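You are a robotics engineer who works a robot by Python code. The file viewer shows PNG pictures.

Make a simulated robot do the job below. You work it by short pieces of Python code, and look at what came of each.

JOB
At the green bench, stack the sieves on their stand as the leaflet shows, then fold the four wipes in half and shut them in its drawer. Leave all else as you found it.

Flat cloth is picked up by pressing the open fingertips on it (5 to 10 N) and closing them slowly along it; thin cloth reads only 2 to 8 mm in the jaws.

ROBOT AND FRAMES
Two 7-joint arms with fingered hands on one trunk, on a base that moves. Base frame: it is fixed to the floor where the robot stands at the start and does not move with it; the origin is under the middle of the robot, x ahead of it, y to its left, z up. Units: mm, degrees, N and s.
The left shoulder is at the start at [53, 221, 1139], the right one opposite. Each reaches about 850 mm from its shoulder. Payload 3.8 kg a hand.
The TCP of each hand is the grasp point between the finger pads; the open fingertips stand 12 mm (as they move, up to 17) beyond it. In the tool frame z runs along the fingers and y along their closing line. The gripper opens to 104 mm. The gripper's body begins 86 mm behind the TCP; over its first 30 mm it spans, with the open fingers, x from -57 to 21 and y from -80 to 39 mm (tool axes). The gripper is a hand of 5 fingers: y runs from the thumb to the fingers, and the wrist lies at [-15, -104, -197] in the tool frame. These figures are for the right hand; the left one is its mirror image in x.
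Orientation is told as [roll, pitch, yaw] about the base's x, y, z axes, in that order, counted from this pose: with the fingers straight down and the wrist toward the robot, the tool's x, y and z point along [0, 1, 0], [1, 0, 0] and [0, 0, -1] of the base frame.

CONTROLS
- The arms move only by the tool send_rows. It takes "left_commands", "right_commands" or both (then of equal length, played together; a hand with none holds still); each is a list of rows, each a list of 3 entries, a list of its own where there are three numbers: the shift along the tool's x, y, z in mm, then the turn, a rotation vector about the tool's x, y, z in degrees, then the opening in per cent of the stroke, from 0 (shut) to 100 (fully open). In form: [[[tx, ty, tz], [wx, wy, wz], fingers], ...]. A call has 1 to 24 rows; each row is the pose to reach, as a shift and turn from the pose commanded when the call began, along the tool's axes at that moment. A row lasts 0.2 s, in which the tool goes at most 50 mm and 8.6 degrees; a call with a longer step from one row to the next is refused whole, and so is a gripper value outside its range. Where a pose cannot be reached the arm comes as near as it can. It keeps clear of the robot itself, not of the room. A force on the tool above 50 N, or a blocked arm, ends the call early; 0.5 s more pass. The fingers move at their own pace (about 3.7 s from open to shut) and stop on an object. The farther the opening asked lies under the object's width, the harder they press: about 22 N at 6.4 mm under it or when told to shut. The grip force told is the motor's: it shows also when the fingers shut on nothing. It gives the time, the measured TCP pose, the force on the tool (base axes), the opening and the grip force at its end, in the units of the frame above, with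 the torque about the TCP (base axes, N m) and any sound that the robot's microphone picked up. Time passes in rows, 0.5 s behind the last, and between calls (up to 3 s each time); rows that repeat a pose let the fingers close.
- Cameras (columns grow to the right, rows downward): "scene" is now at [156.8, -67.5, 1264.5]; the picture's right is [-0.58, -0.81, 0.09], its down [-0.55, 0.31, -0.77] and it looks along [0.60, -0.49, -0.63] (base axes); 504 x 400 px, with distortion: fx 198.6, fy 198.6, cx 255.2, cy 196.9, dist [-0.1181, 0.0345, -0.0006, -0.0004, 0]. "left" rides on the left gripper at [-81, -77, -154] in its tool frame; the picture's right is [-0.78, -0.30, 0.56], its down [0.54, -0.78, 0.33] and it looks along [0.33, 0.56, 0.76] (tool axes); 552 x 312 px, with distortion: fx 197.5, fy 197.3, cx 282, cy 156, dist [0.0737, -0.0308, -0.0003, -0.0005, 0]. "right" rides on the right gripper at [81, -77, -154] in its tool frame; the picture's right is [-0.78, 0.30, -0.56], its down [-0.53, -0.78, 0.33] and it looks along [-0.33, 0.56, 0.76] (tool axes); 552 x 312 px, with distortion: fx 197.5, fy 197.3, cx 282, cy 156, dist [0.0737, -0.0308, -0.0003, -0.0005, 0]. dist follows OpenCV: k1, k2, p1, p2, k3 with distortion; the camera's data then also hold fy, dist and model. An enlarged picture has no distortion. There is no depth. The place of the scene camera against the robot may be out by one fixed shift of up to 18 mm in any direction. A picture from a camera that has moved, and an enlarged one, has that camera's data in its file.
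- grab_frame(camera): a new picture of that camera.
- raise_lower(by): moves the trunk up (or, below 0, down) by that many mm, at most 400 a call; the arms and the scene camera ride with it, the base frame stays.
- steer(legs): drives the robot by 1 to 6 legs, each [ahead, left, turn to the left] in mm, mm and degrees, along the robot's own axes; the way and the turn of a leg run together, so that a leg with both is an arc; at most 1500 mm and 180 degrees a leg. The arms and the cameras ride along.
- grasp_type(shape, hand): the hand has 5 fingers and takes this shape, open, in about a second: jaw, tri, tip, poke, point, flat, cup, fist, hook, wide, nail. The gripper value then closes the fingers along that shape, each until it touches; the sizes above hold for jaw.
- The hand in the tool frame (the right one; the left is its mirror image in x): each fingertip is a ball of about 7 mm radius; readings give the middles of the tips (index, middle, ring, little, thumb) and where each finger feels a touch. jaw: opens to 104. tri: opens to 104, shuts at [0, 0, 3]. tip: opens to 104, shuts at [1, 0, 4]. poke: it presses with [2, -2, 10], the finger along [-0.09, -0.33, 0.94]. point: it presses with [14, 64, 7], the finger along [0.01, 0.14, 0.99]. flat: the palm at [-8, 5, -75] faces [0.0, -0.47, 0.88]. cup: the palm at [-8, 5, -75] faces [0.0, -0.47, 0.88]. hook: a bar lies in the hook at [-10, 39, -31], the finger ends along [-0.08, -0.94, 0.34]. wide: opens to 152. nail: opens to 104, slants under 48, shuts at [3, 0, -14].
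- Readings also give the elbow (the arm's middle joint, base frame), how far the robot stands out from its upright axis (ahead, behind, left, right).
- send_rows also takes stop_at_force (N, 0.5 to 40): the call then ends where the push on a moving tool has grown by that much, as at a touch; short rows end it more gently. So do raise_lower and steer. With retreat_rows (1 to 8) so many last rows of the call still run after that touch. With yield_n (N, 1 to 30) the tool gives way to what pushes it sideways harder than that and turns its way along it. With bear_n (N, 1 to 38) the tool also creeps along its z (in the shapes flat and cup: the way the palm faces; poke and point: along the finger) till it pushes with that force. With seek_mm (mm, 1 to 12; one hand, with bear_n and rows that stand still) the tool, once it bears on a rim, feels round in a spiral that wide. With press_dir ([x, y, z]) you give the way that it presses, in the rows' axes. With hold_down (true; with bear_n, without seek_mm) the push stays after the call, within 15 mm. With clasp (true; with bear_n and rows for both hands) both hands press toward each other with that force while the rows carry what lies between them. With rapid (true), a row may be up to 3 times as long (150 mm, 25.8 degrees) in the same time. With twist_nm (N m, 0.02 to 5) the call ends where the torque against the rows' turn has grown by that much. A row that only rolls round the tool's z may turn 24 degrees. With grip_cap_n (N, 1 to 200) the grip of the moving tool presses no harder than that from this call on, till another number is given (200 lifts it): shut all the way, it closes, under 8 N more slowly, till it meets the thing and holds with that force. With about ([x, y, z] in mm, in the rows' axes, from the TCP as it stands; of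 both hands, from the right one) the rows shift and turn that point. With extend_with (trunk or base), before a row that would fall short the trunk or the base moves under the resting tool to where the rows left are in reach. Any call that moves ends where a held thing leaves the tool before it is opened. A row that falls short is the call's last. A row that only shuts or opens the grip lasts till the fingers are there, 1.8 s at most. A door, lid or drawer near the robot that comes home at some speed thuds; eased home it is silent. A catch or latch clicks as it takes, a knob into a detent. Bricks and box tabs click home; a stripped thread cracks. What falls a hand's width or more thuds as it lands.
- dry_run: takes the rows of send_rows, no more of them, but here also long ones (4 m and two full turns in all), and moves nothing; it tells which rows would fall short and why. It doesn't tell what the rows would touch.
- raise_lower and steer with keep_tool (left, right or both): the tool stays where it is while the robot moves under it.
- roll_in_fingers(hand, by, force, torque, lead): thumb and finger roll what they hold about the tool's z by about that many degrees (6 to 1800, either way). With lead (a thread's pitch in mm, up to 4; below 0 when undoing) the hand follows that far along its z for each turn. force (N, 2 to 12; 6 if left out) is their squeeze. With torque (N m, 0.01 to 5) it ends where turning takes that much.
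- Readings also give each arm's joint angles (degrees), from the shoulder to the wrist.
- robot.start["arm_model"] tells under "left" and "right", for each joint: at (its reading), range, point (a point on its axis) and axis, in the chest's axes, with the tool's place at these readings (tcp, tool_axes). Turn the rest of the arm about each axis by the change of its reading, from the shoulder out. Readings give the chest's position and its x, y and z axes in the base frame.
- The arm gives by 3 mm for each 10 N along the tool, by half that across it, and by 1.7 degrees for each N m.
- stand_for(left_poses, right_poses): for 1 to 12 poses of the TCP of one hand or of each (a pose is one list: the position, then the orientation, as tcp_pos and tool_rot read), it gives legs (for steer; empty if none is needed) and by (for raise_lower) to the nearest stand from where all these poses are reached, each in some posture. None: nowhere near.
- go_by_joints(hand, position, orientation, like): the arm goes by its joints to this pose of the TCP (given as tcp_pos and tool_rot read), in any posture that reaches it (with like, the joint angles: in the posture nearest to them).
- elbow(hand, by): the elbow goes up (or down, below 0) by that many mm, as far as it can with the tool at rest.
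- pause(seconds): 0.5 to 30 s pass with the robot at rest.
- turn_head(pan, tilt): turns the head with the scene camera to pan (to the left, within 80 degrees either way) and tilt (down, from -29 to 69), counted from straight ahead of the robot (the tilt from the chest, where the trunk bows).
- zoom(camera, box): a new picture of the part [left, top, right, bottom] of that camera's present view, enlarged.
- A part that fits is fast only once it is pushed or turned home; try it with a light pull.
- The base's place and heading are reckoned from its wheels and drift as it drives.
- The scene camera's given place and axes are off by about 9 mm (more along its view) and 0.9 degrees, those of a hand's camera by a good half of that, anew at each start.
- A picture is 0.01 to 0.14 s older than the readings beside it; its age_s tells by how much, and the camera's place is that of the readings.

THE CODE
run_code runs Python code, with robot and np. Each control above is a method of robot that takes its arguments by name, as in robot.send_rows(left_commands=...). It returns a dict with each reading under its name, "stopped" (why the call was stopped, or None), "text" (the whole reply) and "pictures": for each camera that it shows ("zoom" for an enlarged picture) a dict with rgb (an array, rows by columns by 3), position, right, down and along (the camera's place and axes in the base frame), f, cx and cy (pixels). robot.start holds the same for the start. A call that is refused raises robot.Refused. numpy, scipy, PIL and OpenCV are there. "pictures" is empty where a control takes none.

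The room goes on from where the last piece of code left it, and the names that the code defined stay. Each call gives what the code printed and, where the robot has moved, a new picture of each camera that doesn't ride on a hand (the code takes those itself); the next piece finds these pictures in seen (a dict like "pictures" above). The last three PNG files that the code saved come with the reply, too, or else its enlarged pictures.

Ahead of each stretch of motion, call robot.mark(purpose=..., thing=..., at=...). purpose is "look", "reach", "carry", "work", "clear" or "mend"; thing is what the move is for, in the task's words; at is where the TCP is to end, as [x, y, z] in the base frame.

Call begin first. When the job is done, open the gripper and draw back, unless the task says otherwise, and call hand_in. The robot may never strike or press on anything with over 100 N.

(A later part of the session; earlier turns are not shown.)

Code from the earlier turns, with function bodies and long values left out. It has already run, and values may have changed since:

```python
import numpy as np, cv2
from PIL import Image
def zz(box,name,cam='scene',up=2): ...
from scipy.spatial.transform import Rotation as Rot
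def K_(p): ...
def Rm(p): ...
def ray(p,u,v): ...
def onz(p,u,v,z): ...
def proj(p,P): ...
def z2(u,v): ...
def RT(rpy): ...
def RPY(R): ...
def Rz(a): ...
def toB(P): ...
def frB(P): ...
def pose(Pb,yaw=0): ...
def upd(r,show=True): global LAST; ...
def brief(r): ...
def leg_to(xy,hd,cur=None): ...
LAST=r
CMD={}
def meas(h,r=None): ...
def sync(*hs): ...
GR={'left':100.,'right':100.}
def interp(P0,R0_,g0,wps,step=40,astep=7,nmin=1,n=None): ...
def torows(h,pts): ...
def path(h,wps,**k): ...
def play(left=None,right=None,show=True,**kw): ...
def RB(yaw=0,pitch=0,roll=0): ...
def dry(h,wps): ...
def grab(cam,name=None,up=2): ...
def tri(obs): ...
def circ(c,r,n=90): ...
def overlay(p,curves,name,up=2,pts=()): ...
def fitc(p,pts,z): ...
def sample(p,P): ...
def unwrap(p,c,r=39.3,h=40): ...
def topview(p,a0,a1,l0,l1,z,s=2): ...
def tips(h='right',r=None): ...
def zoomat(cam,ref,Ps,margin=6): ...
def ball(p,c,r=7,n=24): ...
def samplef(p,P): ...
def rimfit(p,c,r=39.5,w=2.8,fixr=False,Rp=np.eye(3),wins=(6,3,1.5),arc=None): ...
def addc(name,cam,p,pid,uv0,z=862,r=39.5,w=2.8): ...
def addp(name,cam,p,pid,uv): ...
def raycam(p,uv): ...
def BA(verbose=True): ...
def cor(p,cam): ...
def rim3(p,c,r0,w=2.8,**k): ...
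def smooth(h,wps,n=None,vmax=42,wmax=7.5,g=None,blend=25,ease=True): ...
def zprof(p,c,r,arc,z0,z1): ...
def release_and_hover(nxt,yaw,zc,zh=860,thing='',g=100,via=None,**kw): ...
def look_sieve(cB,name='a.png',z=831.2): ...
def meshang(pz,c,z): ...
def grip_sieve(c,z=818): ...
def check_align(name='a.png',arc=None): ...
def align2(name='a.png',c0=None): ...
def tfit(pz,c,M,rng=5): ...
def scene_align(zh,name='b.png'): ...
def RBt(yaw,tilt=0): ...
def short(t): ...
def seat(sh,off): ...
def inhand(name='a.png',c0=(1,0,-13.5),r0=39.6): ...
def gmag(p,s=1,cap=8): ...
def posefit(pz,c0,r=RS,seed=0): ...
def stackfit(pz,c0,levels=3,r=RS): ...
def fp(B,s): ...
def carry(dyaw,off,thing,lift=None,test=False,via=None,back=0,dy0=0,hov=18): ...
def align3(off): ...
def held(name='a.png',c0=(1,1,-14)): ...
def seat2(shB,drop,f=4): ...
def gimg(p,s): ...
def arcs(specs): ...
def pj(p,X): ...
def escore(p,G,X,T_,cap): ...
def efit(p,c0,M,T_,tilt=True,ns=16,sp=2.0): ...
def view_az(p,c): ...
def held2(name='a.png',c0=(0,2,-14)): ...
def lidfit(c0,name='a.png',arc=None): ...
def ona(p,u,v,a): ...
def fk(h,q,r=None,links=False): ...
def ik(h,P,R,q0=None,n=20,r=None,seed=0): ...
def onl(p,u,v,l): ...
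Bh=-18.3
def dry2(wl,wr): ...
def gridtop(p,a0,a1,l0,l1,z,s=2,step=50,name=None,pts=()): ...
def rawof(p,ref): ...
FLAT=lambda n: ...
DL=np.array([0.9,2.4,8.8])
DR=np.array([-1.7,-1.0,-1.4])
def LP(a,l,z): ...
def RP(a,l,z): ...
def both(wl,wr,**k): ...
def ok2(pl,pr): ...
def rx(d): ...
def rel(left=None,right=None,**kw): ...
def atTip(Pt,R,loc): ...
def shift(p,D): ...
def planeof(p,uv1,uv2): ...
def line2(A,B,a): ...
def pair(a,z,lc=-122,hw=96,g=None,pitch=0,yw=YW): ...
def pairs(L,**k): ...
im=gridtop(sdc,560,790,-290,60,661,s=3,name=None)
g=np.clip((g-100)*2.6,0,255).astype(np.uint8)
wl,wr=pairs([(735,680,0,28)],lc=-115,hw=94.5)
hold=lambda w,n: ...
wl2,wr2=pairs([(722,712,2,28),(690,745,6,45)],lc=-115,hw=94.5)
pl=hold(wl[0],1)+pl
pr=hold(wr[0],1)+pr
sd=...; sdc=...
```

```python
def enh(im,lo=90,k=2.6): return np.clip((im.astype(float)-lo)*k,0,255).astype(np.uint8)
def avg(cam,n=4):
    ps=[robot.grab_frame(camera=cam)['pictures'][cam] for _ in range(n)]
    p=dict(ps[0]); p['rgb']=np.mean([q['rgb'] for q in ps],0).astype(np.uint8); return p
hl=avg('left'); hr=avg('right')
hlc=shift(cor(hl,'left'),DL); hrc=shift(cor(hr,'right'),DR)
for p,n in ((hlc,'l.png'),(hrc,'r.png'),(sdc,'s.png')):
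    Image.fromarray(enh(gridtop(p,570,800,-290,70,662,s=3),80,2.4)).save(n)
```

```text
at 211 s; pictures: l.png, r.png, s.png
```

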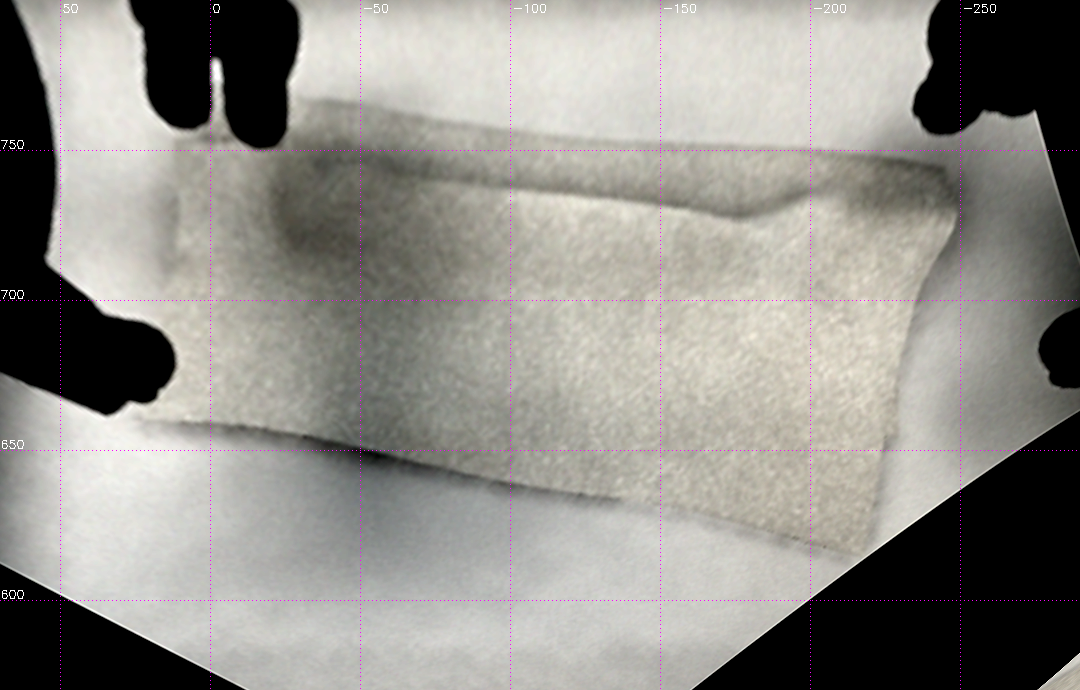

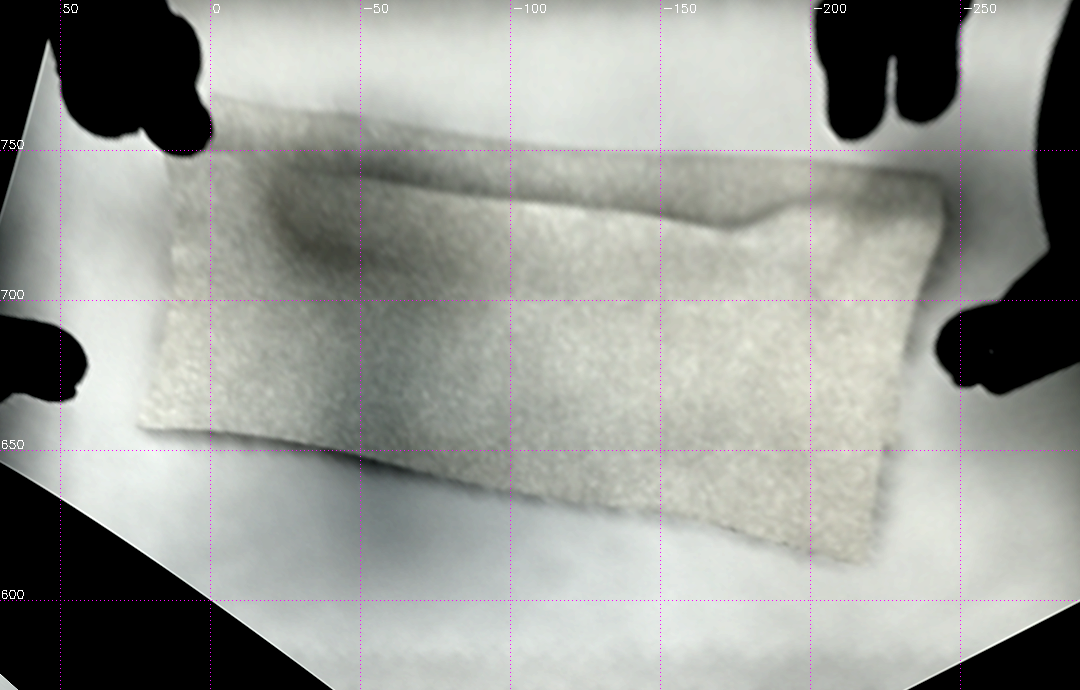

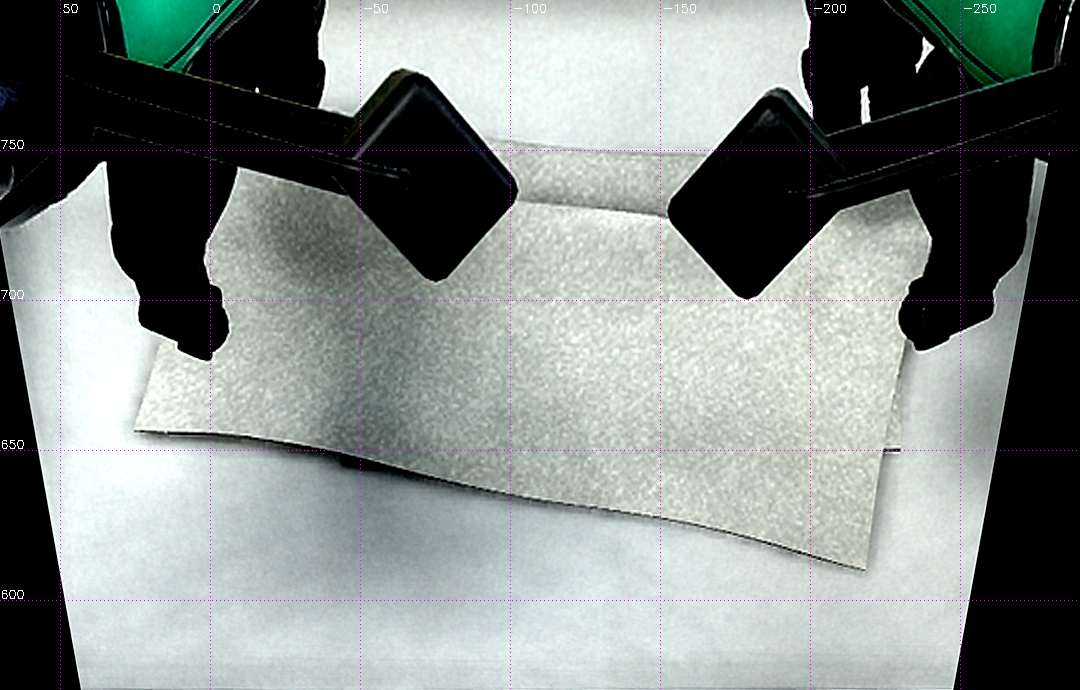

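```python
print(LAST['left_fingertips'],LAST['right_fingertips'])
def pinchpose(h,thumb,yaw,pitch,z,ty=-24.5):
    R=RB(yaw,pitch); d=np.array([np.cos(np.radians(yaw)),np.sin(np.radians(yaw))])
    c=np.array(thumb)-ty*d
    return ((LP if h=='left' else RP)(c[0],c[1],z),R)
ZF=661
PL,RL=pinchpose('left',(664,2),-22,0.0,ZF+11+7); PR,RR=pinchpose('right',(626,-190),5,1.0,ZF+11+7)
camL=PL+RL@np.array([-81,-77,-154]); camR=PR+RR@np.array([81,-77,-154]); print('cams',toB(camL),toB(camR),np.linalg.norm(camL-camR))
P0,R0_=meas('left');P1,R1_=meas('right'); print(np.linalg.norm(P0+R0_@np.array([-81,-77,-154])-P1-R1_@np.array([81,-77,-154])))
pl,pr=both([(PL+[0,0,14],RL,32),(PL,RL,32)],[(PR+[0,0,14],RR,32),(PR,RR,32)],vmax=24,blend=8)
pl+=[pl[-1]]*2; pr+=[pr[-1]]*2
if ok2(pl,pr):
    robot.mark(purpose='mend',thing='white wipe',at=PR.tolist())
    r=play(left=pl,right=pr); R_h=r
    print(r['left_fingertips'],r['right_fingertips'])
    sd=zz([180,200,320,300],'s.png'); hl=grab('left','l.png'); hr=grab('right','r.png')
```

```text
[[-8.9, 29.8, 3.8], [9.1, 31.2, 3.8], [25.4, -7.0, -55.8], [37.2, -8.6, -62.2], [0.4, -30.3, 2.9]] [[8.8, 31.5, 4.2], [-9.4, 31.1, 4.1], [-24.5, -6.9, -55.5], [-35.5, -7.5, -62.0], [0.2, -32.6, 2.9]]
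cams [585.9 -51.  841.8] [ 567.6 -114.6  832.9] 66.77285901136699
66.2886253563171
t=213.1 stop=None
 left: B[686.2  -5.  688.6] rpyB[ -0.3   0.3 -21.8] F[-0.1  0.8 -0.2] T[-0.11, -0.04, -0.04] op33.2 g0.1 q[28.8, 49.3, -60.5, 120.3, 13.7, -58.3, 48.7] elB[425.6 325.1 937. ]
 right: B[ 648.3 -189.2  677.4] rpyB[0.1 1.2 5.3] F[-0.4 -0.3 -0.1] T[0.05, -0.06, 0.01] op30.8 g0.0 q[15.0, 40.3, -54.2, 123.1, -2.9, -71.6, 59.5] elB[ 374.3 -491.2  894.7]
  >> left_mean force: [0.05, 0.8, -0.26] | right_mean force: [-0.27, -0.17, -0.11] | left joints allow a turn about the tool's z of: [220.0, -110.0] | right joints allow a turn about the tool's z of: [80.0, -250.0]
[[-8.5, 23.4, 4.7], [8.8, 24.1, 3.4], [25.5, -7.6, -55.2], [36.2, -8.1, -61.8], [-0.1, -23.8, 3.3]] [[8.2, 23.3, 4.6], [-10.0, 24.6, 3.8], [-24.5, -6.9, -55.5], [-37.5, -8.5, -62.1], [-0.4, -24.4, 3.2]]
at 213 s; pictures: scene, s.png, l.png, r.png
```

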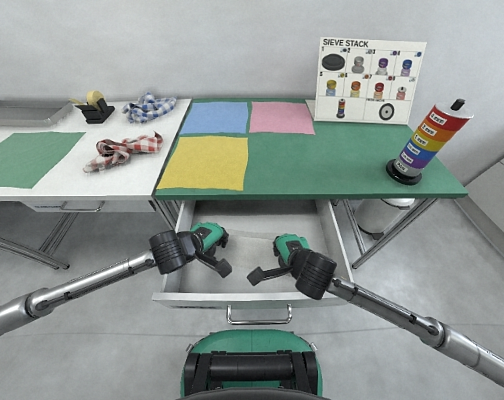

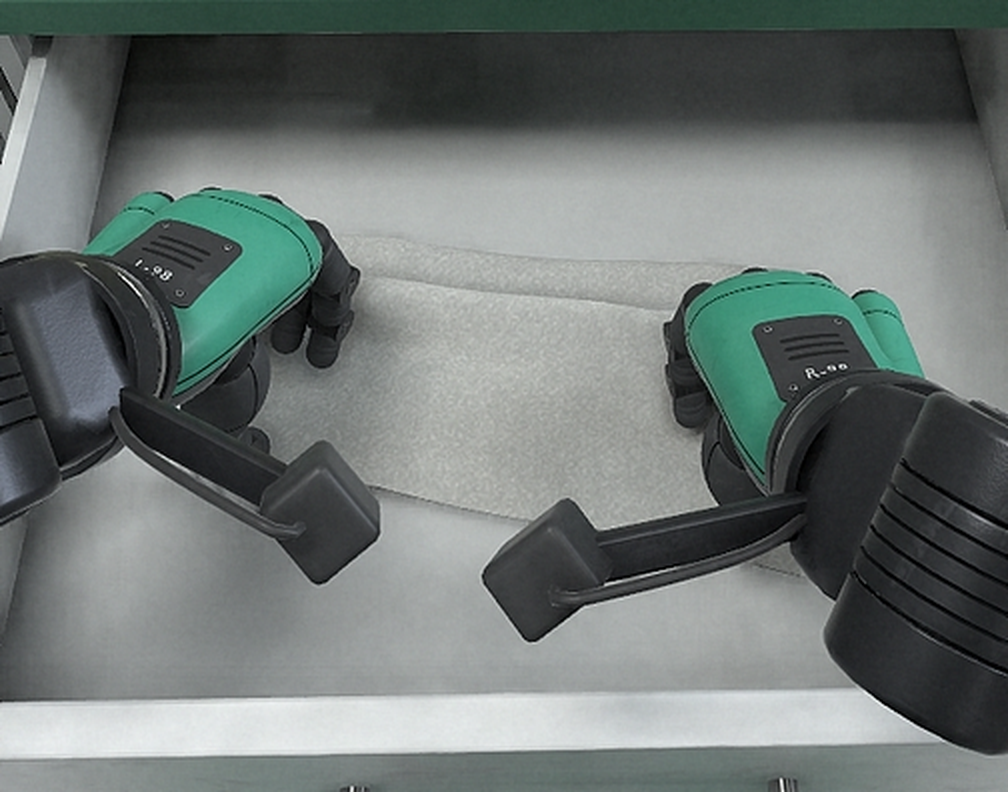

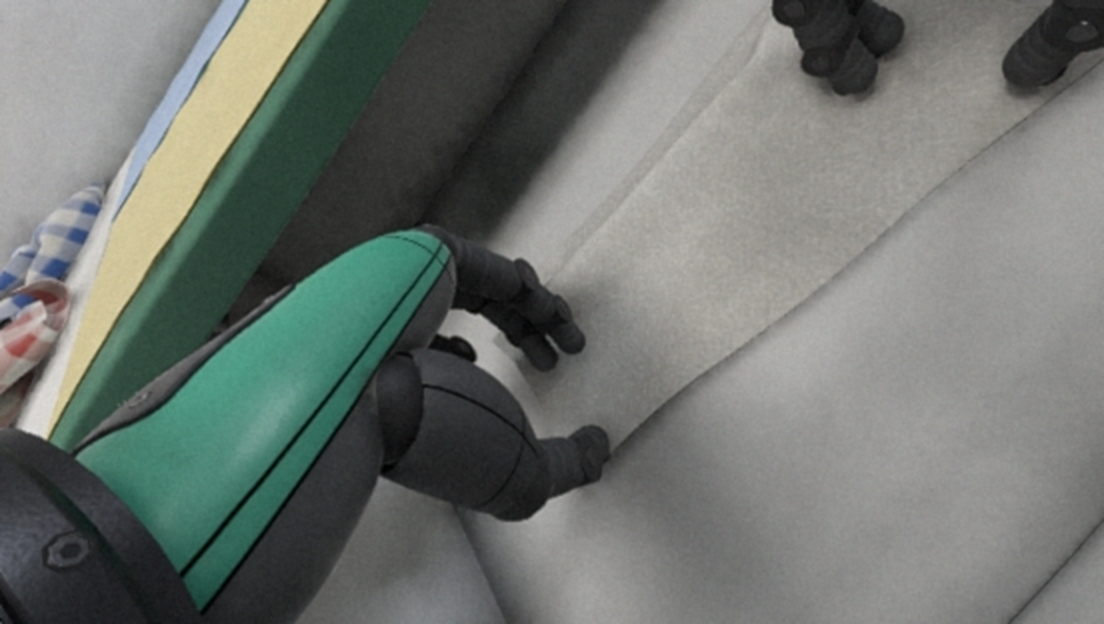

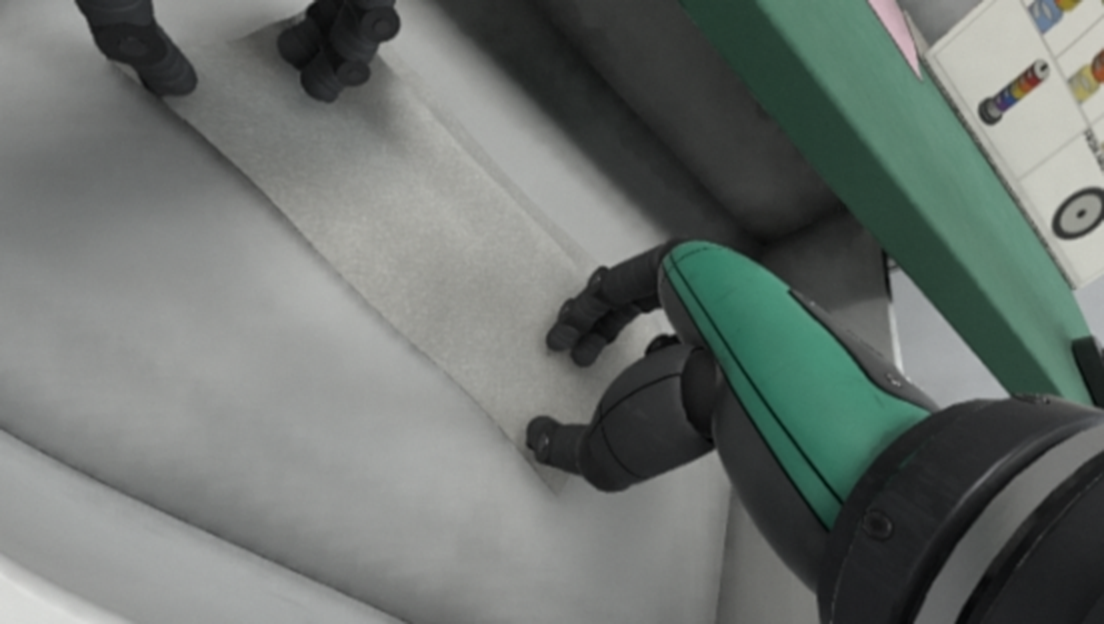

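```python
def centre(h,r,r0):
    R=RT(r[h+'_tool_rot']); F=R.T@(np.array(r.get(h+'_mean force',r[h+'_force']))-np.array(r0.get(h+'_mean force',r0[h+'_force']))); T=R.T@(np.array(r[h+'_torque'])-np.array(r0[h+'_torque']))*1000
    # T = p x F with p=(x,y,11)
    y=(T[0]+11*F[1])/F[2]; x=(11*F[0]-T[1])/F[2]
    return F.round(1).tolist(),round(x,1),round(y,1)
rows_l=[[[0,0,0],[0.8,0,0],32]]*8; rows_r=[[[0,0,0],[0.3,0,0],32]]*8
print('pitch after', RPY(Rz(Bh).T@CMD['left'][1]@Rot.from_rotvec([0.8,0,0],degrees=True).as_matrix()))
```

```text
pitch after [  0.    0.8 -22. ]
at 213 s; pictures: none, as the robot has not moved
```

```python
r=rel([[[0,0,0],[-0.8,0,0],32]]*7,[[[0,0,0],[-0.3,0,0],32]]*7,bear_n=8)
for h in ('left','right'): print(h,centre(h,r,R_h),r[h+'_fingertips'])
print([l for l in r['text'].split('\n') if 'touch' in l or 'feel' in l or 'bear' in l or 'crept' in l])
hl=grab('left','l.png'); hr=grab('right','r.png')
```

```text
t=215.0 stop=None
 left: B[686.5  -5.1 679.2] rpyB[  0.2  -0.9 -21.8] F[-0.4  1.6  9.2] T[-0.04, -0.06, -0.03] op33.2 g0.1 touch None
 right: B[ 649.2 -189.1  671.7] rpyB[0.  0.2 5.2] F[ 0.6 -1.   8.6] T[-0.04, -0.11, -0.04] op32.5 g0.0 touch None
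left ([0.4, -0.2, -6.2], np.float64(10.8), np.float64(-1.0)) [[-9.3, 23.1, 3.8], [9.1, 22.8, 3.9], [25.5, -7.6, -55.2], [36.2, -8.1, -61.8], [0.2, -24.5, 2.7]]
right ([-0.7, 0.5, -6.9], np.float64(-12.3), np.float64(5.4)) [[8.4, 22.5, 4.4], [-8.7, 23.3, 4.6], [-24.5, -6.9, -55.5], [-37.5, -8.5, -62.1], [-0.4, -24.4, 3.2]]
[]
at 215 s; pictures: scene, l.png, r.png
```

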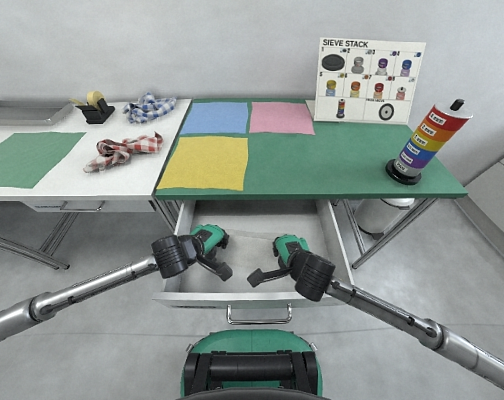

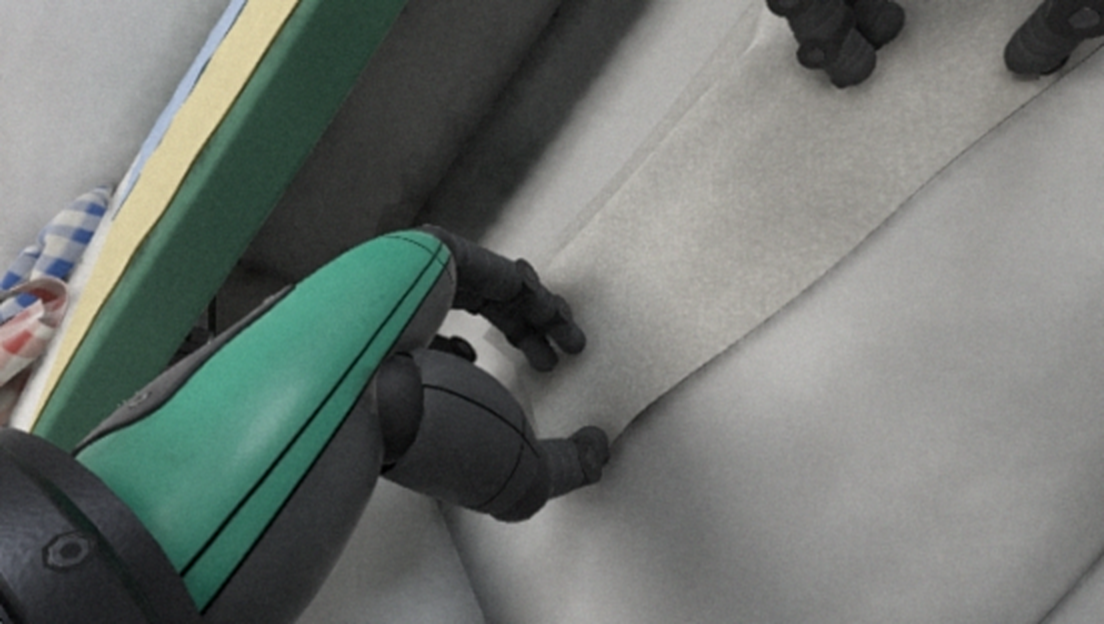

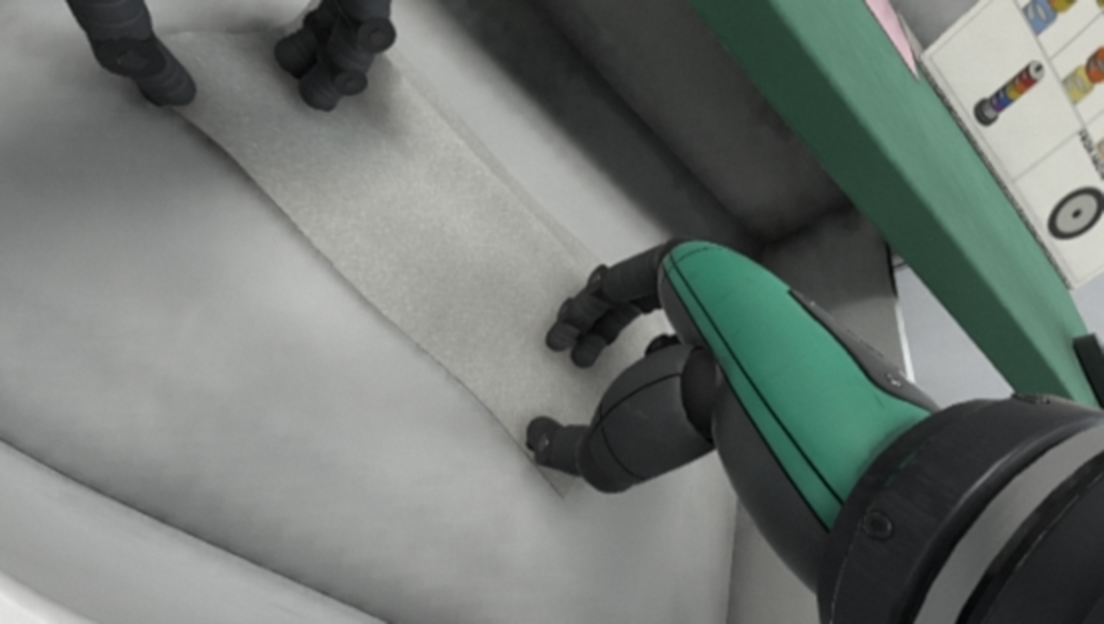

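```python
def gather(g0,g1,n,dy,rx=0):
    return [[[0,dy*(i+1)/n,0],[rx*min(1,(i+1)/2),0,0],g0+(g1-g0)*(i+1)/n] for i in range(n)]
rl=gather(32,12,5,-8,0.3); rr=gather(32,12,5,-9,0.0)
r=rel(rl+[rl[-1]],rr+[rr[-1]],bear_n=8)
def centre(h,r,r0):
    R=RT(r[h+'_tool_rot']); F=R.T@(np.array(r[h+'_force'])-np.array(r0.get(h+'_mean force',r0[h+'_force']))); T=R.T@(np.array(r[h+'_torque'])-np.array(r0[h+'_torque']))*1000
    return F.round(1).tolist(),round(float((11*F[0]-T[1])/F[2]),1),round(float((T[0]+11*F[1])/F[2]),1)
for h in ('left','right'): print(h,centre(h,r,R_h),r[h+'_fingertips'])
hl=grab('left','l.png'); hr=grab('right','r.png'); sd=zz([195,215,305,295],'s.png')
```

```text
t=216.7 stop=None
 left: B[679.8  -4.1 678.3] rpyB[ -0.2  -1.  -21.9] F[ 1.2 -1.2  9. ] T[-0.16, -0.11, -0.02] op12.2 g4.9 touch None
 right: B[ 641.4 -188.7  671. ] rpyB[0.3 0.  5.4] F[2.2 1.8 9.5] T[0.05, -0.12, -0.04] op9.4 g3.3 touch None
left ([-1.3, 2.2, -9.2], -0.7, 6.4) [[-9.1, 12.0, 2.8], [8.7, 10.5, 3.1], [25.5, -6.9, -65.9], [36.8, -4.8, -70.7], [-3.5, -3.5, -0.1]]
right ([1.9, 2.6, -9.6], -2.8, 3.6) [[9.8, 11.1, 2.8], [-9.1, 7.3, 1.8], [-24.8, -6.3, -65.1], [-37.2, -6.0, -69.9], [1.5, -3.0, -0.3]]
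at 217 s; pictures: scene, l.png, r.png, s.png
```

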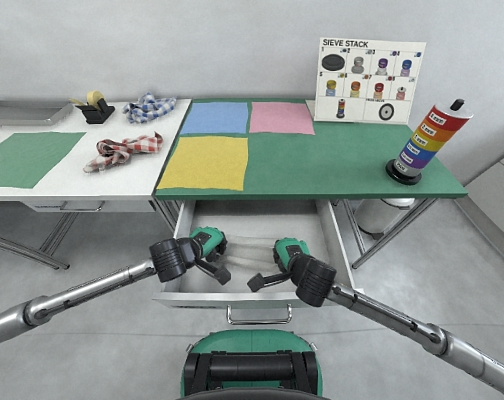

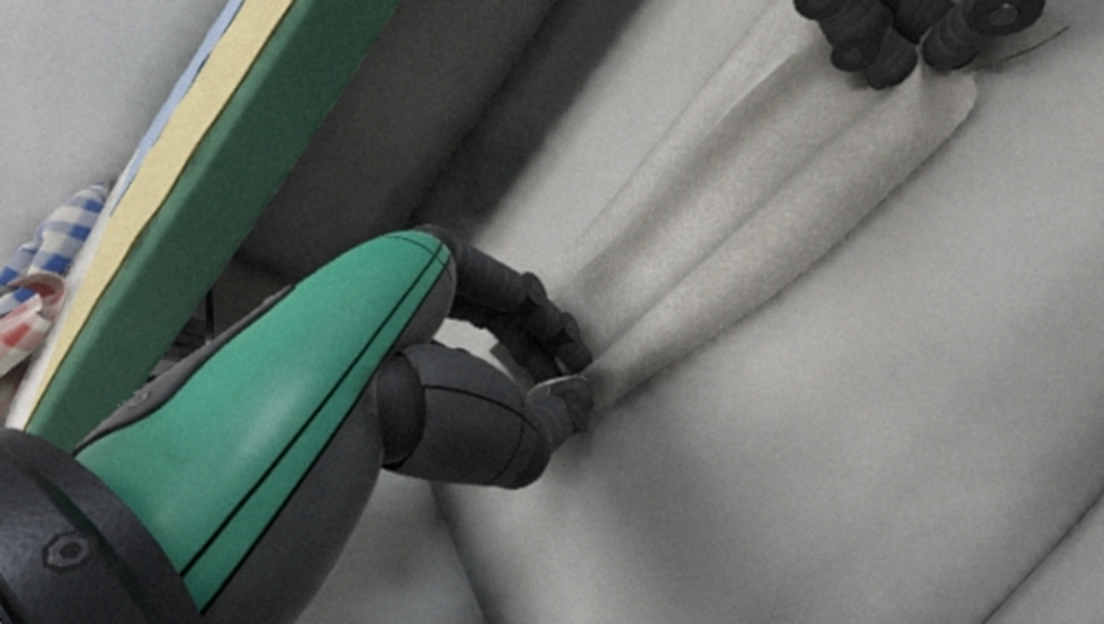

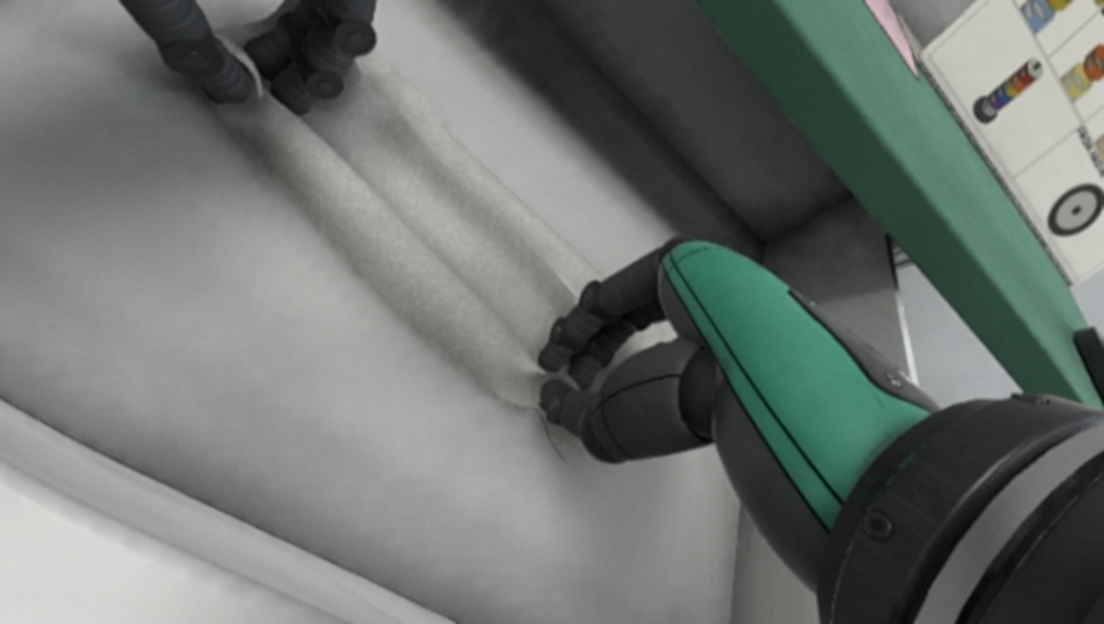

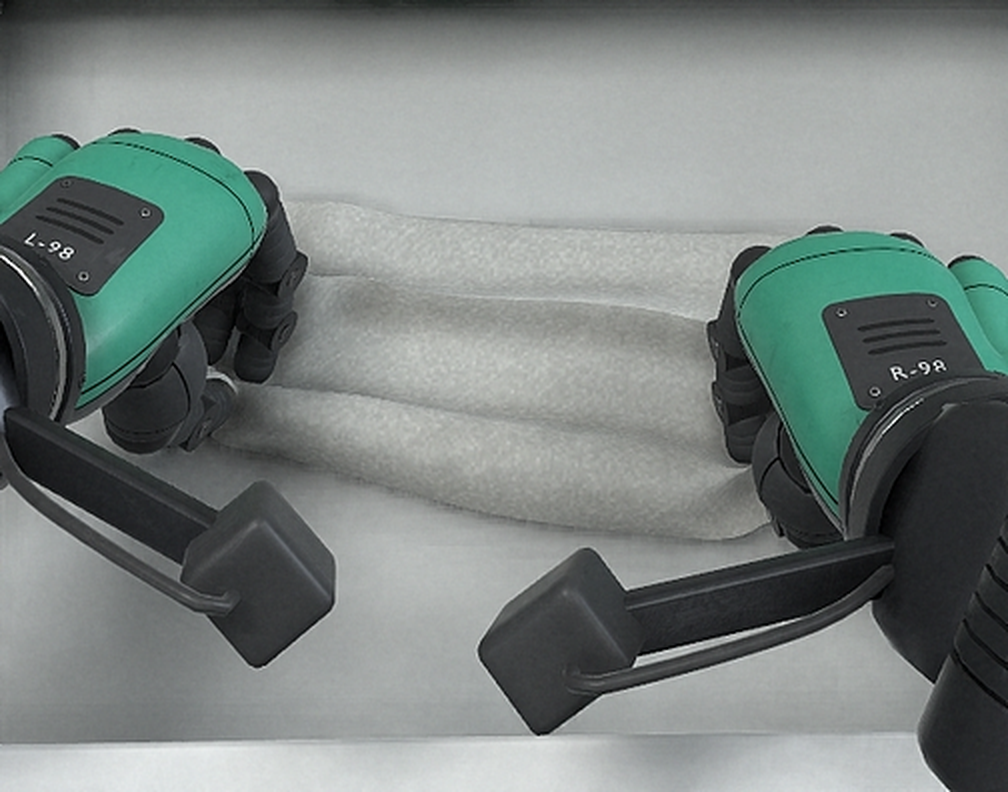

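```python
r=rel([[[0,0,0],[0,0,0],0]]*2,[[[0,0,0],[0,0,0],0]]*2)
print(r['left_fingertips'],r['right_fingertips'])
dL=toB(CMD['left'][0])-DL; dR=toB(CMD['right'][0])-DR; print(dL,dR,np.linalg.norm((dL-dR)[:2]))
hw=np.linalg.norm((dL-dR)[:2])/2
for a,z,p in [(700,740,4),(690,800,10),(660,860,18),(635,895,22),(628,900,24)]:
    wl,wr=pair(a,z,lc=-105,hw=hw,pitch=p)
    print(a,z,dry2([(wl[0],wl[1],0)],[(wr[0],wr[1],0)])[:200])
```

```text
t=218.2 stop=None
 left: B[679.5  -4.2 678.3] rpyB[ -0.3  -1.  -21.9] F[ 0.5 -1.3  8.9] T[-0.21, -0.1, -0.02] op5.6 g22.2 touch None
 right: B[ 640.8 -187.9  670.8] rpyB[0.4 0.  5.4] F[2.6 3.  9.7] T[0.09, -0.05, -0.02] op4.2 g21.9 touch None
[[-9.0, 9.6, 3.1], [7.5, 8.1, 3.2], [25.3, -4.5, -65.0], [36.8, -4.8, -70.7], [-2.8, -6.3, 1.4]] [[8.0, 8.0, 3.2], [-9.8, 5.6, 2.1], [-24.6, -4.9, -65.1], [-37.2, -6.0, -69.9], [0.8, -3.3, 1.2]]
[678.6  -6.6 669.5] [ 642.5 -186.9  672.2] 183.90359192575355
700 740 every row is in reach
690 800 every row is in reach
660 860 every row is in reach
635 895 every row is in reach
628 900 every row is in reach
at 218 s; pictures: scene
```

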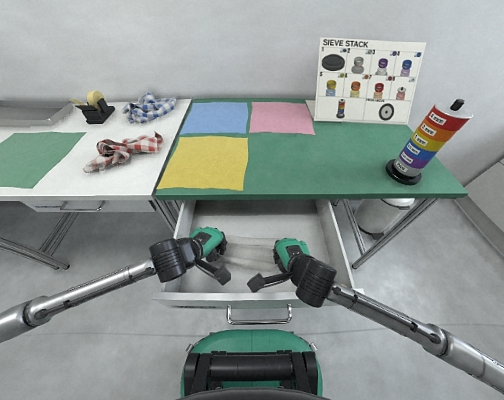

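```python
def Ry(p): return Rot.from_euler('y',p,degrees=True).as_matrix()
def setpair():
    global PAIR
    sync()
    a=toB(CMD['left'][0])-DL; b=toB(CMD['right'][0])-DR; m=(a+b)/2; d=a-b
    hd=np.degrees(np.arctan2(-d[0],d[1])); hw=np.linalg.norm(d[:2])/2
    yl=RPY(Rz(Bh).T@CMD['left'][1])[2]-hd; yr=RPY(Rz(Bh).T@CMD['right'][1])[2]-hd
    PAIR=dict(hw=hw,yl=yl,yr=yr); print('mid',m,'heading',round(hd,1),PAIR); return m,hd
def pp(a,l,z,pitch=0,hd=0,g=None,dhw=0):
    M=Rz(hd)@Ry(pitch); c=np.array([a,l,z],float); o=M@np.array([0,PAIR['hw']+dhw,0])
    return (LP(*(c+o)),Rz(Bh)@M@RT([0,0,PAIR['yl']]),g),(RP(*(c-o)),Rz(Bh)@M@RT([0,0,PAIR['yr']]),g)
def ppath(L,**k):
    W=[pp(*x) for x in L]; return both([w[0] for w in W],[w[1] for w in W],**k)
m,hd=setpair()
pl,pr=ppath([(m[0],m[1],m[2]+30,0,hd),(675,-102,790,9,hd/2),(634,-108,905,22,0)],vmax=28,blend=25)
print(len(pl),min(np.linalg.norm(a[0]+a[1]@np.array([-81,-77,-154])-b[0]-b[1]@np.array([81,-77,-154])) for a,b in zip(pl,pr)))
if ok2(pl,pr):
    robot.mark(purpose='mend',thing='white wipe',at=pr[-1][0].tolist())
    r=play(left=pl,right=pr)
    sd=zz([160,170,350,320],'s.png'); hl=grab('left','l.png'); hr=grab('right','r.png')
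```

```text
mid [660.5 -96.7 670.8] heading -11.3 {'hw': np.float64(91.95179596287677), 'yl': np.float64(-10.59059882261859), 'yr': np.float64(16.709401177381416)}
11 67.37363109178031
t=220.9 stop=None
 left: B[635.7 -14.3 909.8] rpyB[ -3.9  22.  -11.2] F[ 0.2 -2.  -0.4] T[-0.1, -0.0, 0.01] op5.2 g22.6 q[57.5, 42.7, -49.0, 134.2, 60.9, -107.1, 63.2] elB[525.1 301.1 991.1]
 right: B[ 633.1 -201.6  899.6] rpyB[ 6.1 21.7 17.5] F[ 0.1  2.7 -0.3] T[-0.01, -0.0, -0.02] op2.8 g21.8 q[45.2, 40.1, -37.9, 134.6, 57.1, -108.5, 49.8] elB[ 489.6 -496.5  953.1]
  >> left joints allow a turn about the tool's z of: [220.0, -140.0] | right joints allow a turn about the tool's z of: [150.0, -220.0]
at 222 s; pictures: scene, s.png, l.png, r.png
```

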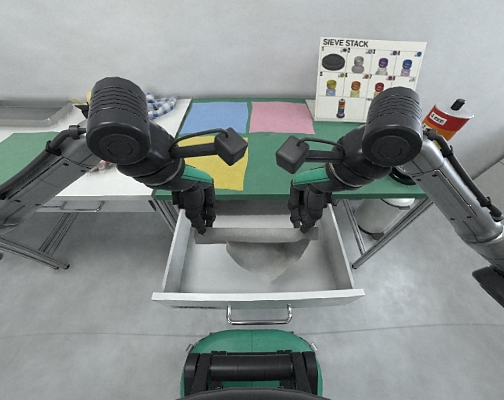

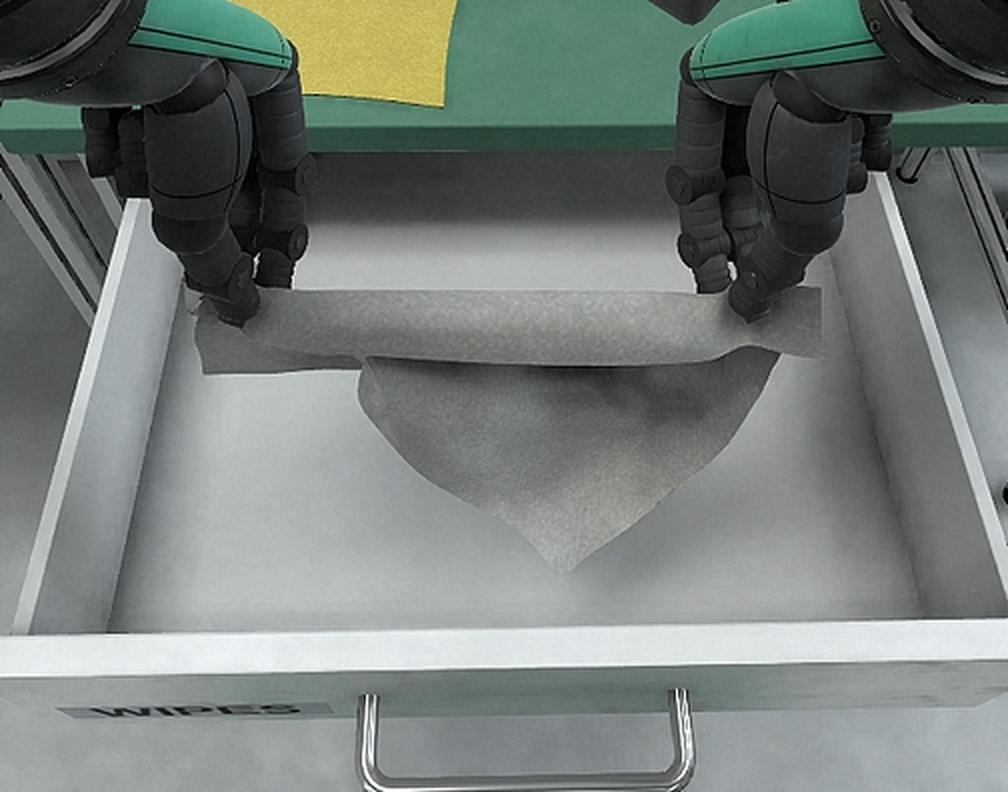

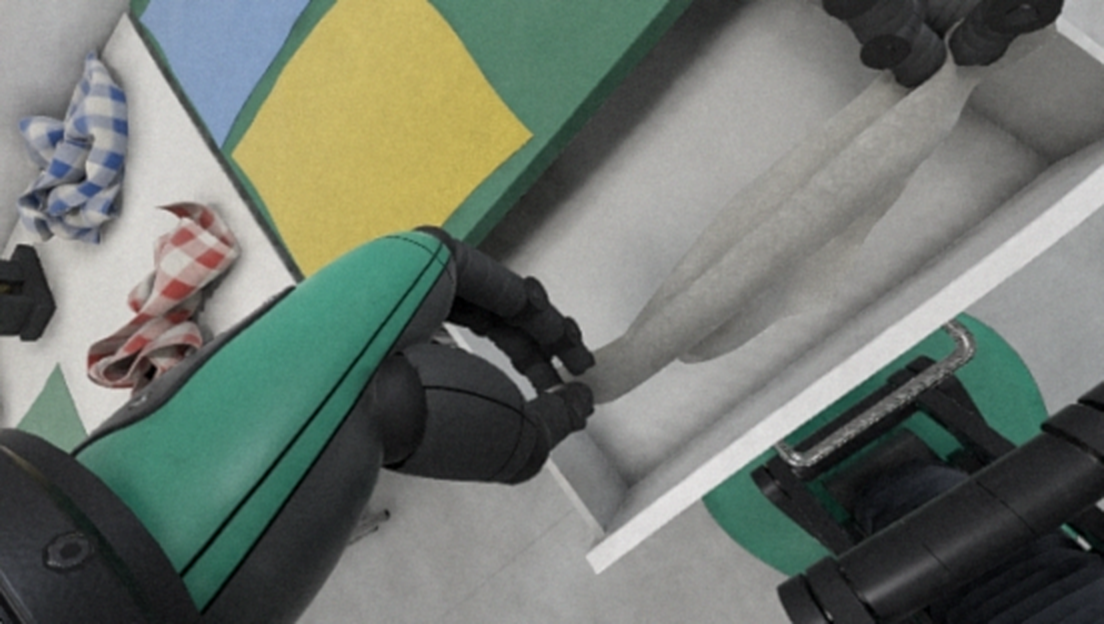

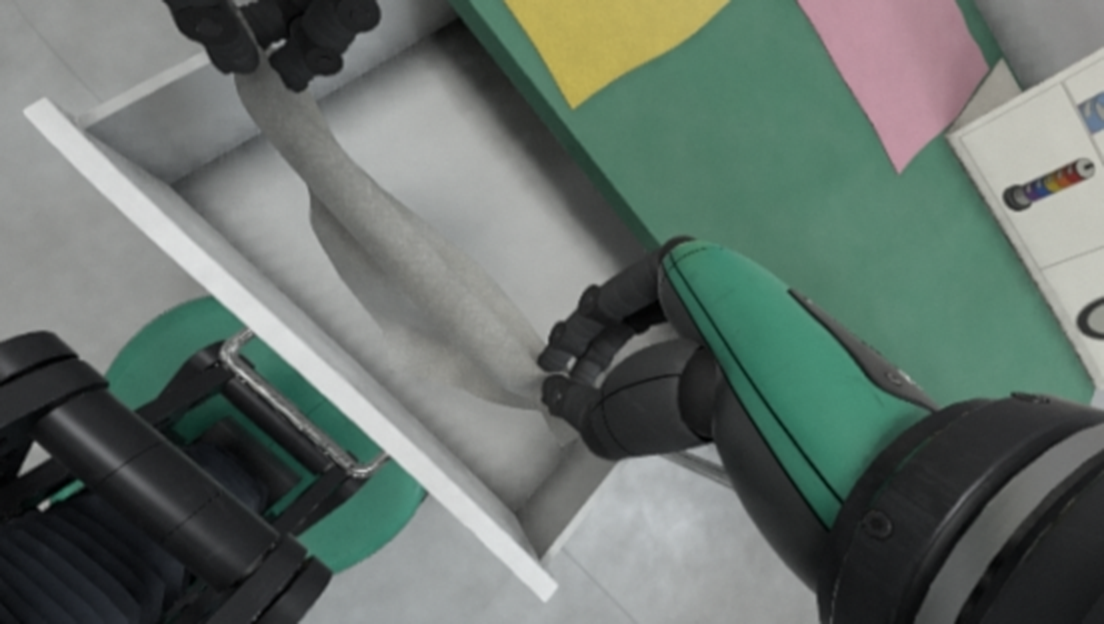

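```python
a=zz([185,215,255,270],'s.png')
b=zz([70,0,230,130],'r.png',cam='right')
c=zz([240,130,400,230],'l.png',cam='left')
for p,n in ((a,'s.png'),(b,'r.png'),(c,'l.png')):
    im=cv2.resize(p['rgb'],None,fx=2,fy=2,interpolation=cv2.INTER_CUBIC); Image.fromarray(enh(im,20,1.6)).save(n)
```

```text
at 223 s; pictures: s.png, r.png, l.png
```

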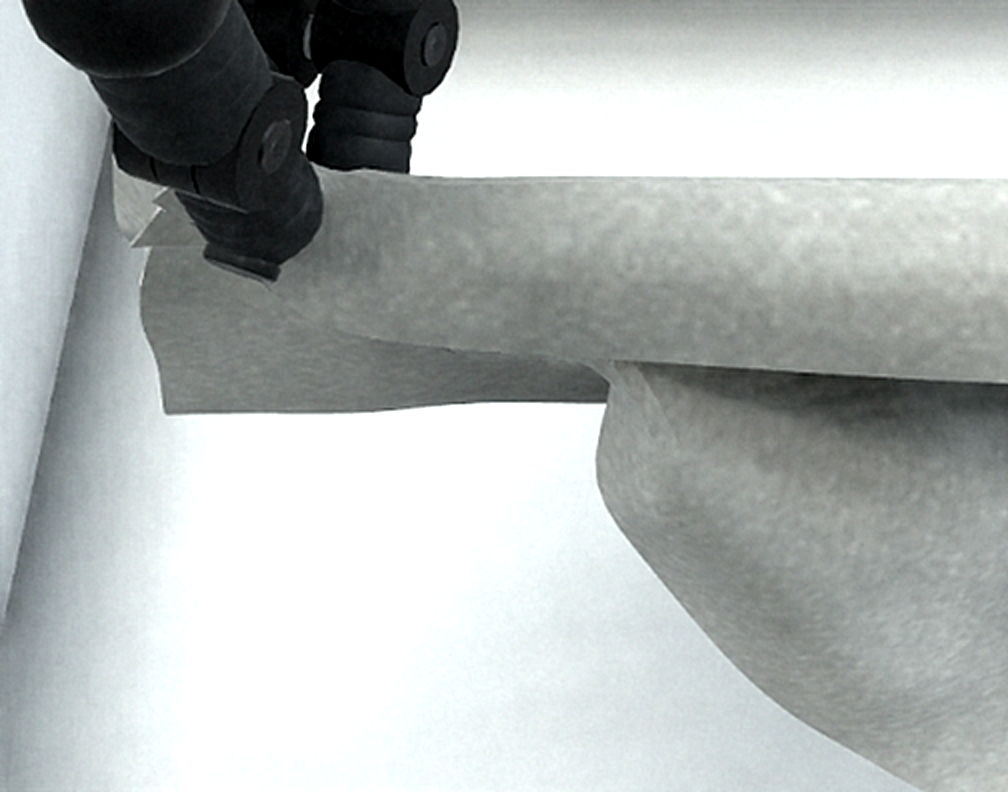

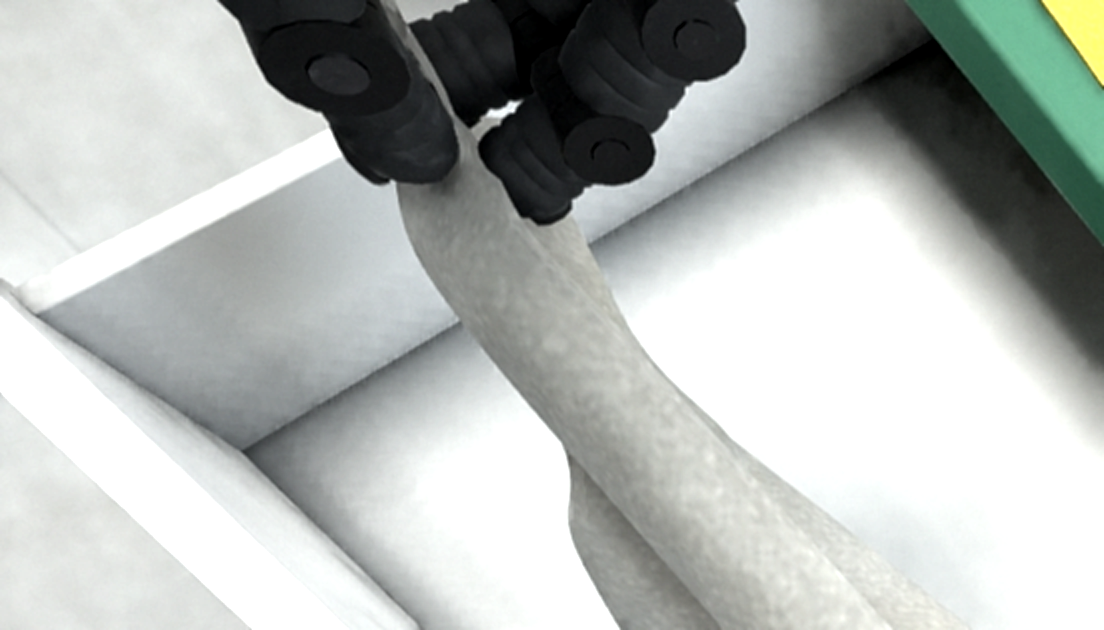

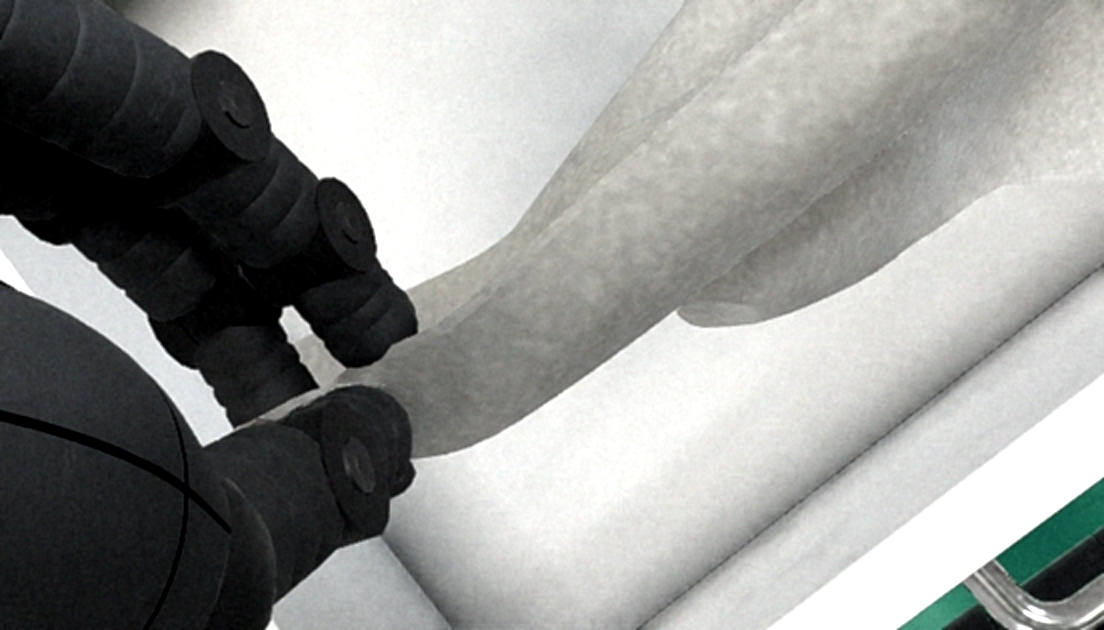

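```python
pl,pr=ppath([(735,-150,1035,12,0),(900,-205,1050,2,0),(1030,-222,1035,0,0),(1000,-222,965,0,0),(915,-222,870,0,0),(850,-222,832,0,0),(848,-222,813,0,0)],vmax=38,blend=22)
print(len(pl)); print(np.array([toB(x[0])-DR for x in pr]).round().tolist())
if ok2(pl,pr):
    robot.mark(purpose='mend',thing='white wipe',at=pr[-1][0].tolist())
    r=play(left=pl,right=pr)
    sd=zz([215,110,375,215],'s.png'); hl=grab('left','l.png'); hr=grab('right','r.png')
```

```text
22
[[646.0, -205.0, 921.0], [668.0, -214.0, 949.0], [691.0, -224.0, 978.0], [713.0, -233.0, 1007.0], [738.0, -243.0, 1032.0], [772.0, -254.0, 1038.0], [807.0, -266.0, 1042.0], [843.0, -278.0, 1045.0], [878.0, -289.0, 1048.0], [914.0, -299.0, 1048.0], [951.0, -304.0, 1044.0], [988.0, -308.0, 1040.0], [1021.0, -313.0, 1033.0], [1017.0, -314.0, 1006.0], [1002.0, -314.0, 972.0], [980.0, -314.0, 942.0], [955.0, -314.0, 914.0], [930.0, -314.0, 887.0], [902.0, -314.0, 863.0], [870.0, -314.0, 844.0], [851.0, -314.0, 824.0], [848.0, -314.0, 813.0]]
left hand would fall short: row 13, 14 (row 13: the arm is stretched; short by 13.0 mm and 0.0 degrees; another posture of the arm reaches the last pose; with extend_with the robot looks for a place from which the rows are in reach)
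at 223 s; pictures: scene
```

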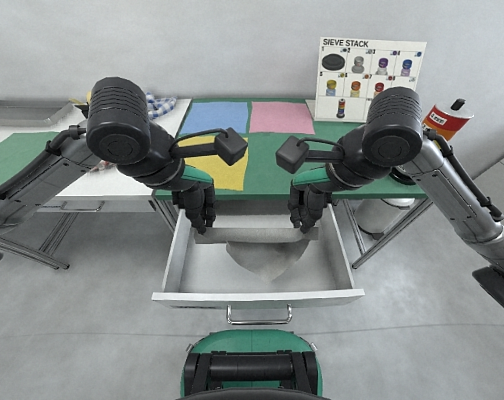

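```python
pl,pr=ppath([(735,-150,1032,12,0),(900,-205,1040,-2,0),(1025,-222,1025,-12,0),(998,-222,960,-9,0),(915,-222,868,-3,0),(850,-222,832,0,0),(848,-222,813,0,0)],vmax=38,blend=22)
if ok2(pl,pr):
    robot.mark(purpose='mend',thing='white wipe',at=pr[-1][0].tolist())
    r=play(left=pl,right=pr)
    sd=zz([215,110,375,215],'s.png'); hl=grab('left','l.png'); hr=grab('right','r.png')
```

```text
t=227.5 stop=None
 left: B[ 850.5 -127.   817.7] rpyB[  0.    0.3 -10.2] F[ 1.4 -1.2  5.6] T[-0.17, -0.0, -0.05] op3.1 g22.2 q[74.7, 21.2, -79.0, 90.4, 35.6, -72.5, 61.5] elB[ 598.9  198.1 1017. ]
 right: B[ 845.1 -315.9  805.9] rpyB[-0.2  0.4 16.1] F[-0.5  2.5  3.1] T[0.06, -0.02, 0.0] op2.8 g21.9 q[50.8, 52.7, -50.3, 102.3, 48.0, -60.1, 25.6] elB[ 475.8 -541.   995.9]
  >> left joints allow a turn about the tool's z of: [110.0, -90.0] | right joints allow a turn about the tool's z of: [90.0, -130.0]
at 227 s; pictures: scene, s.png, l.png, r.png
```

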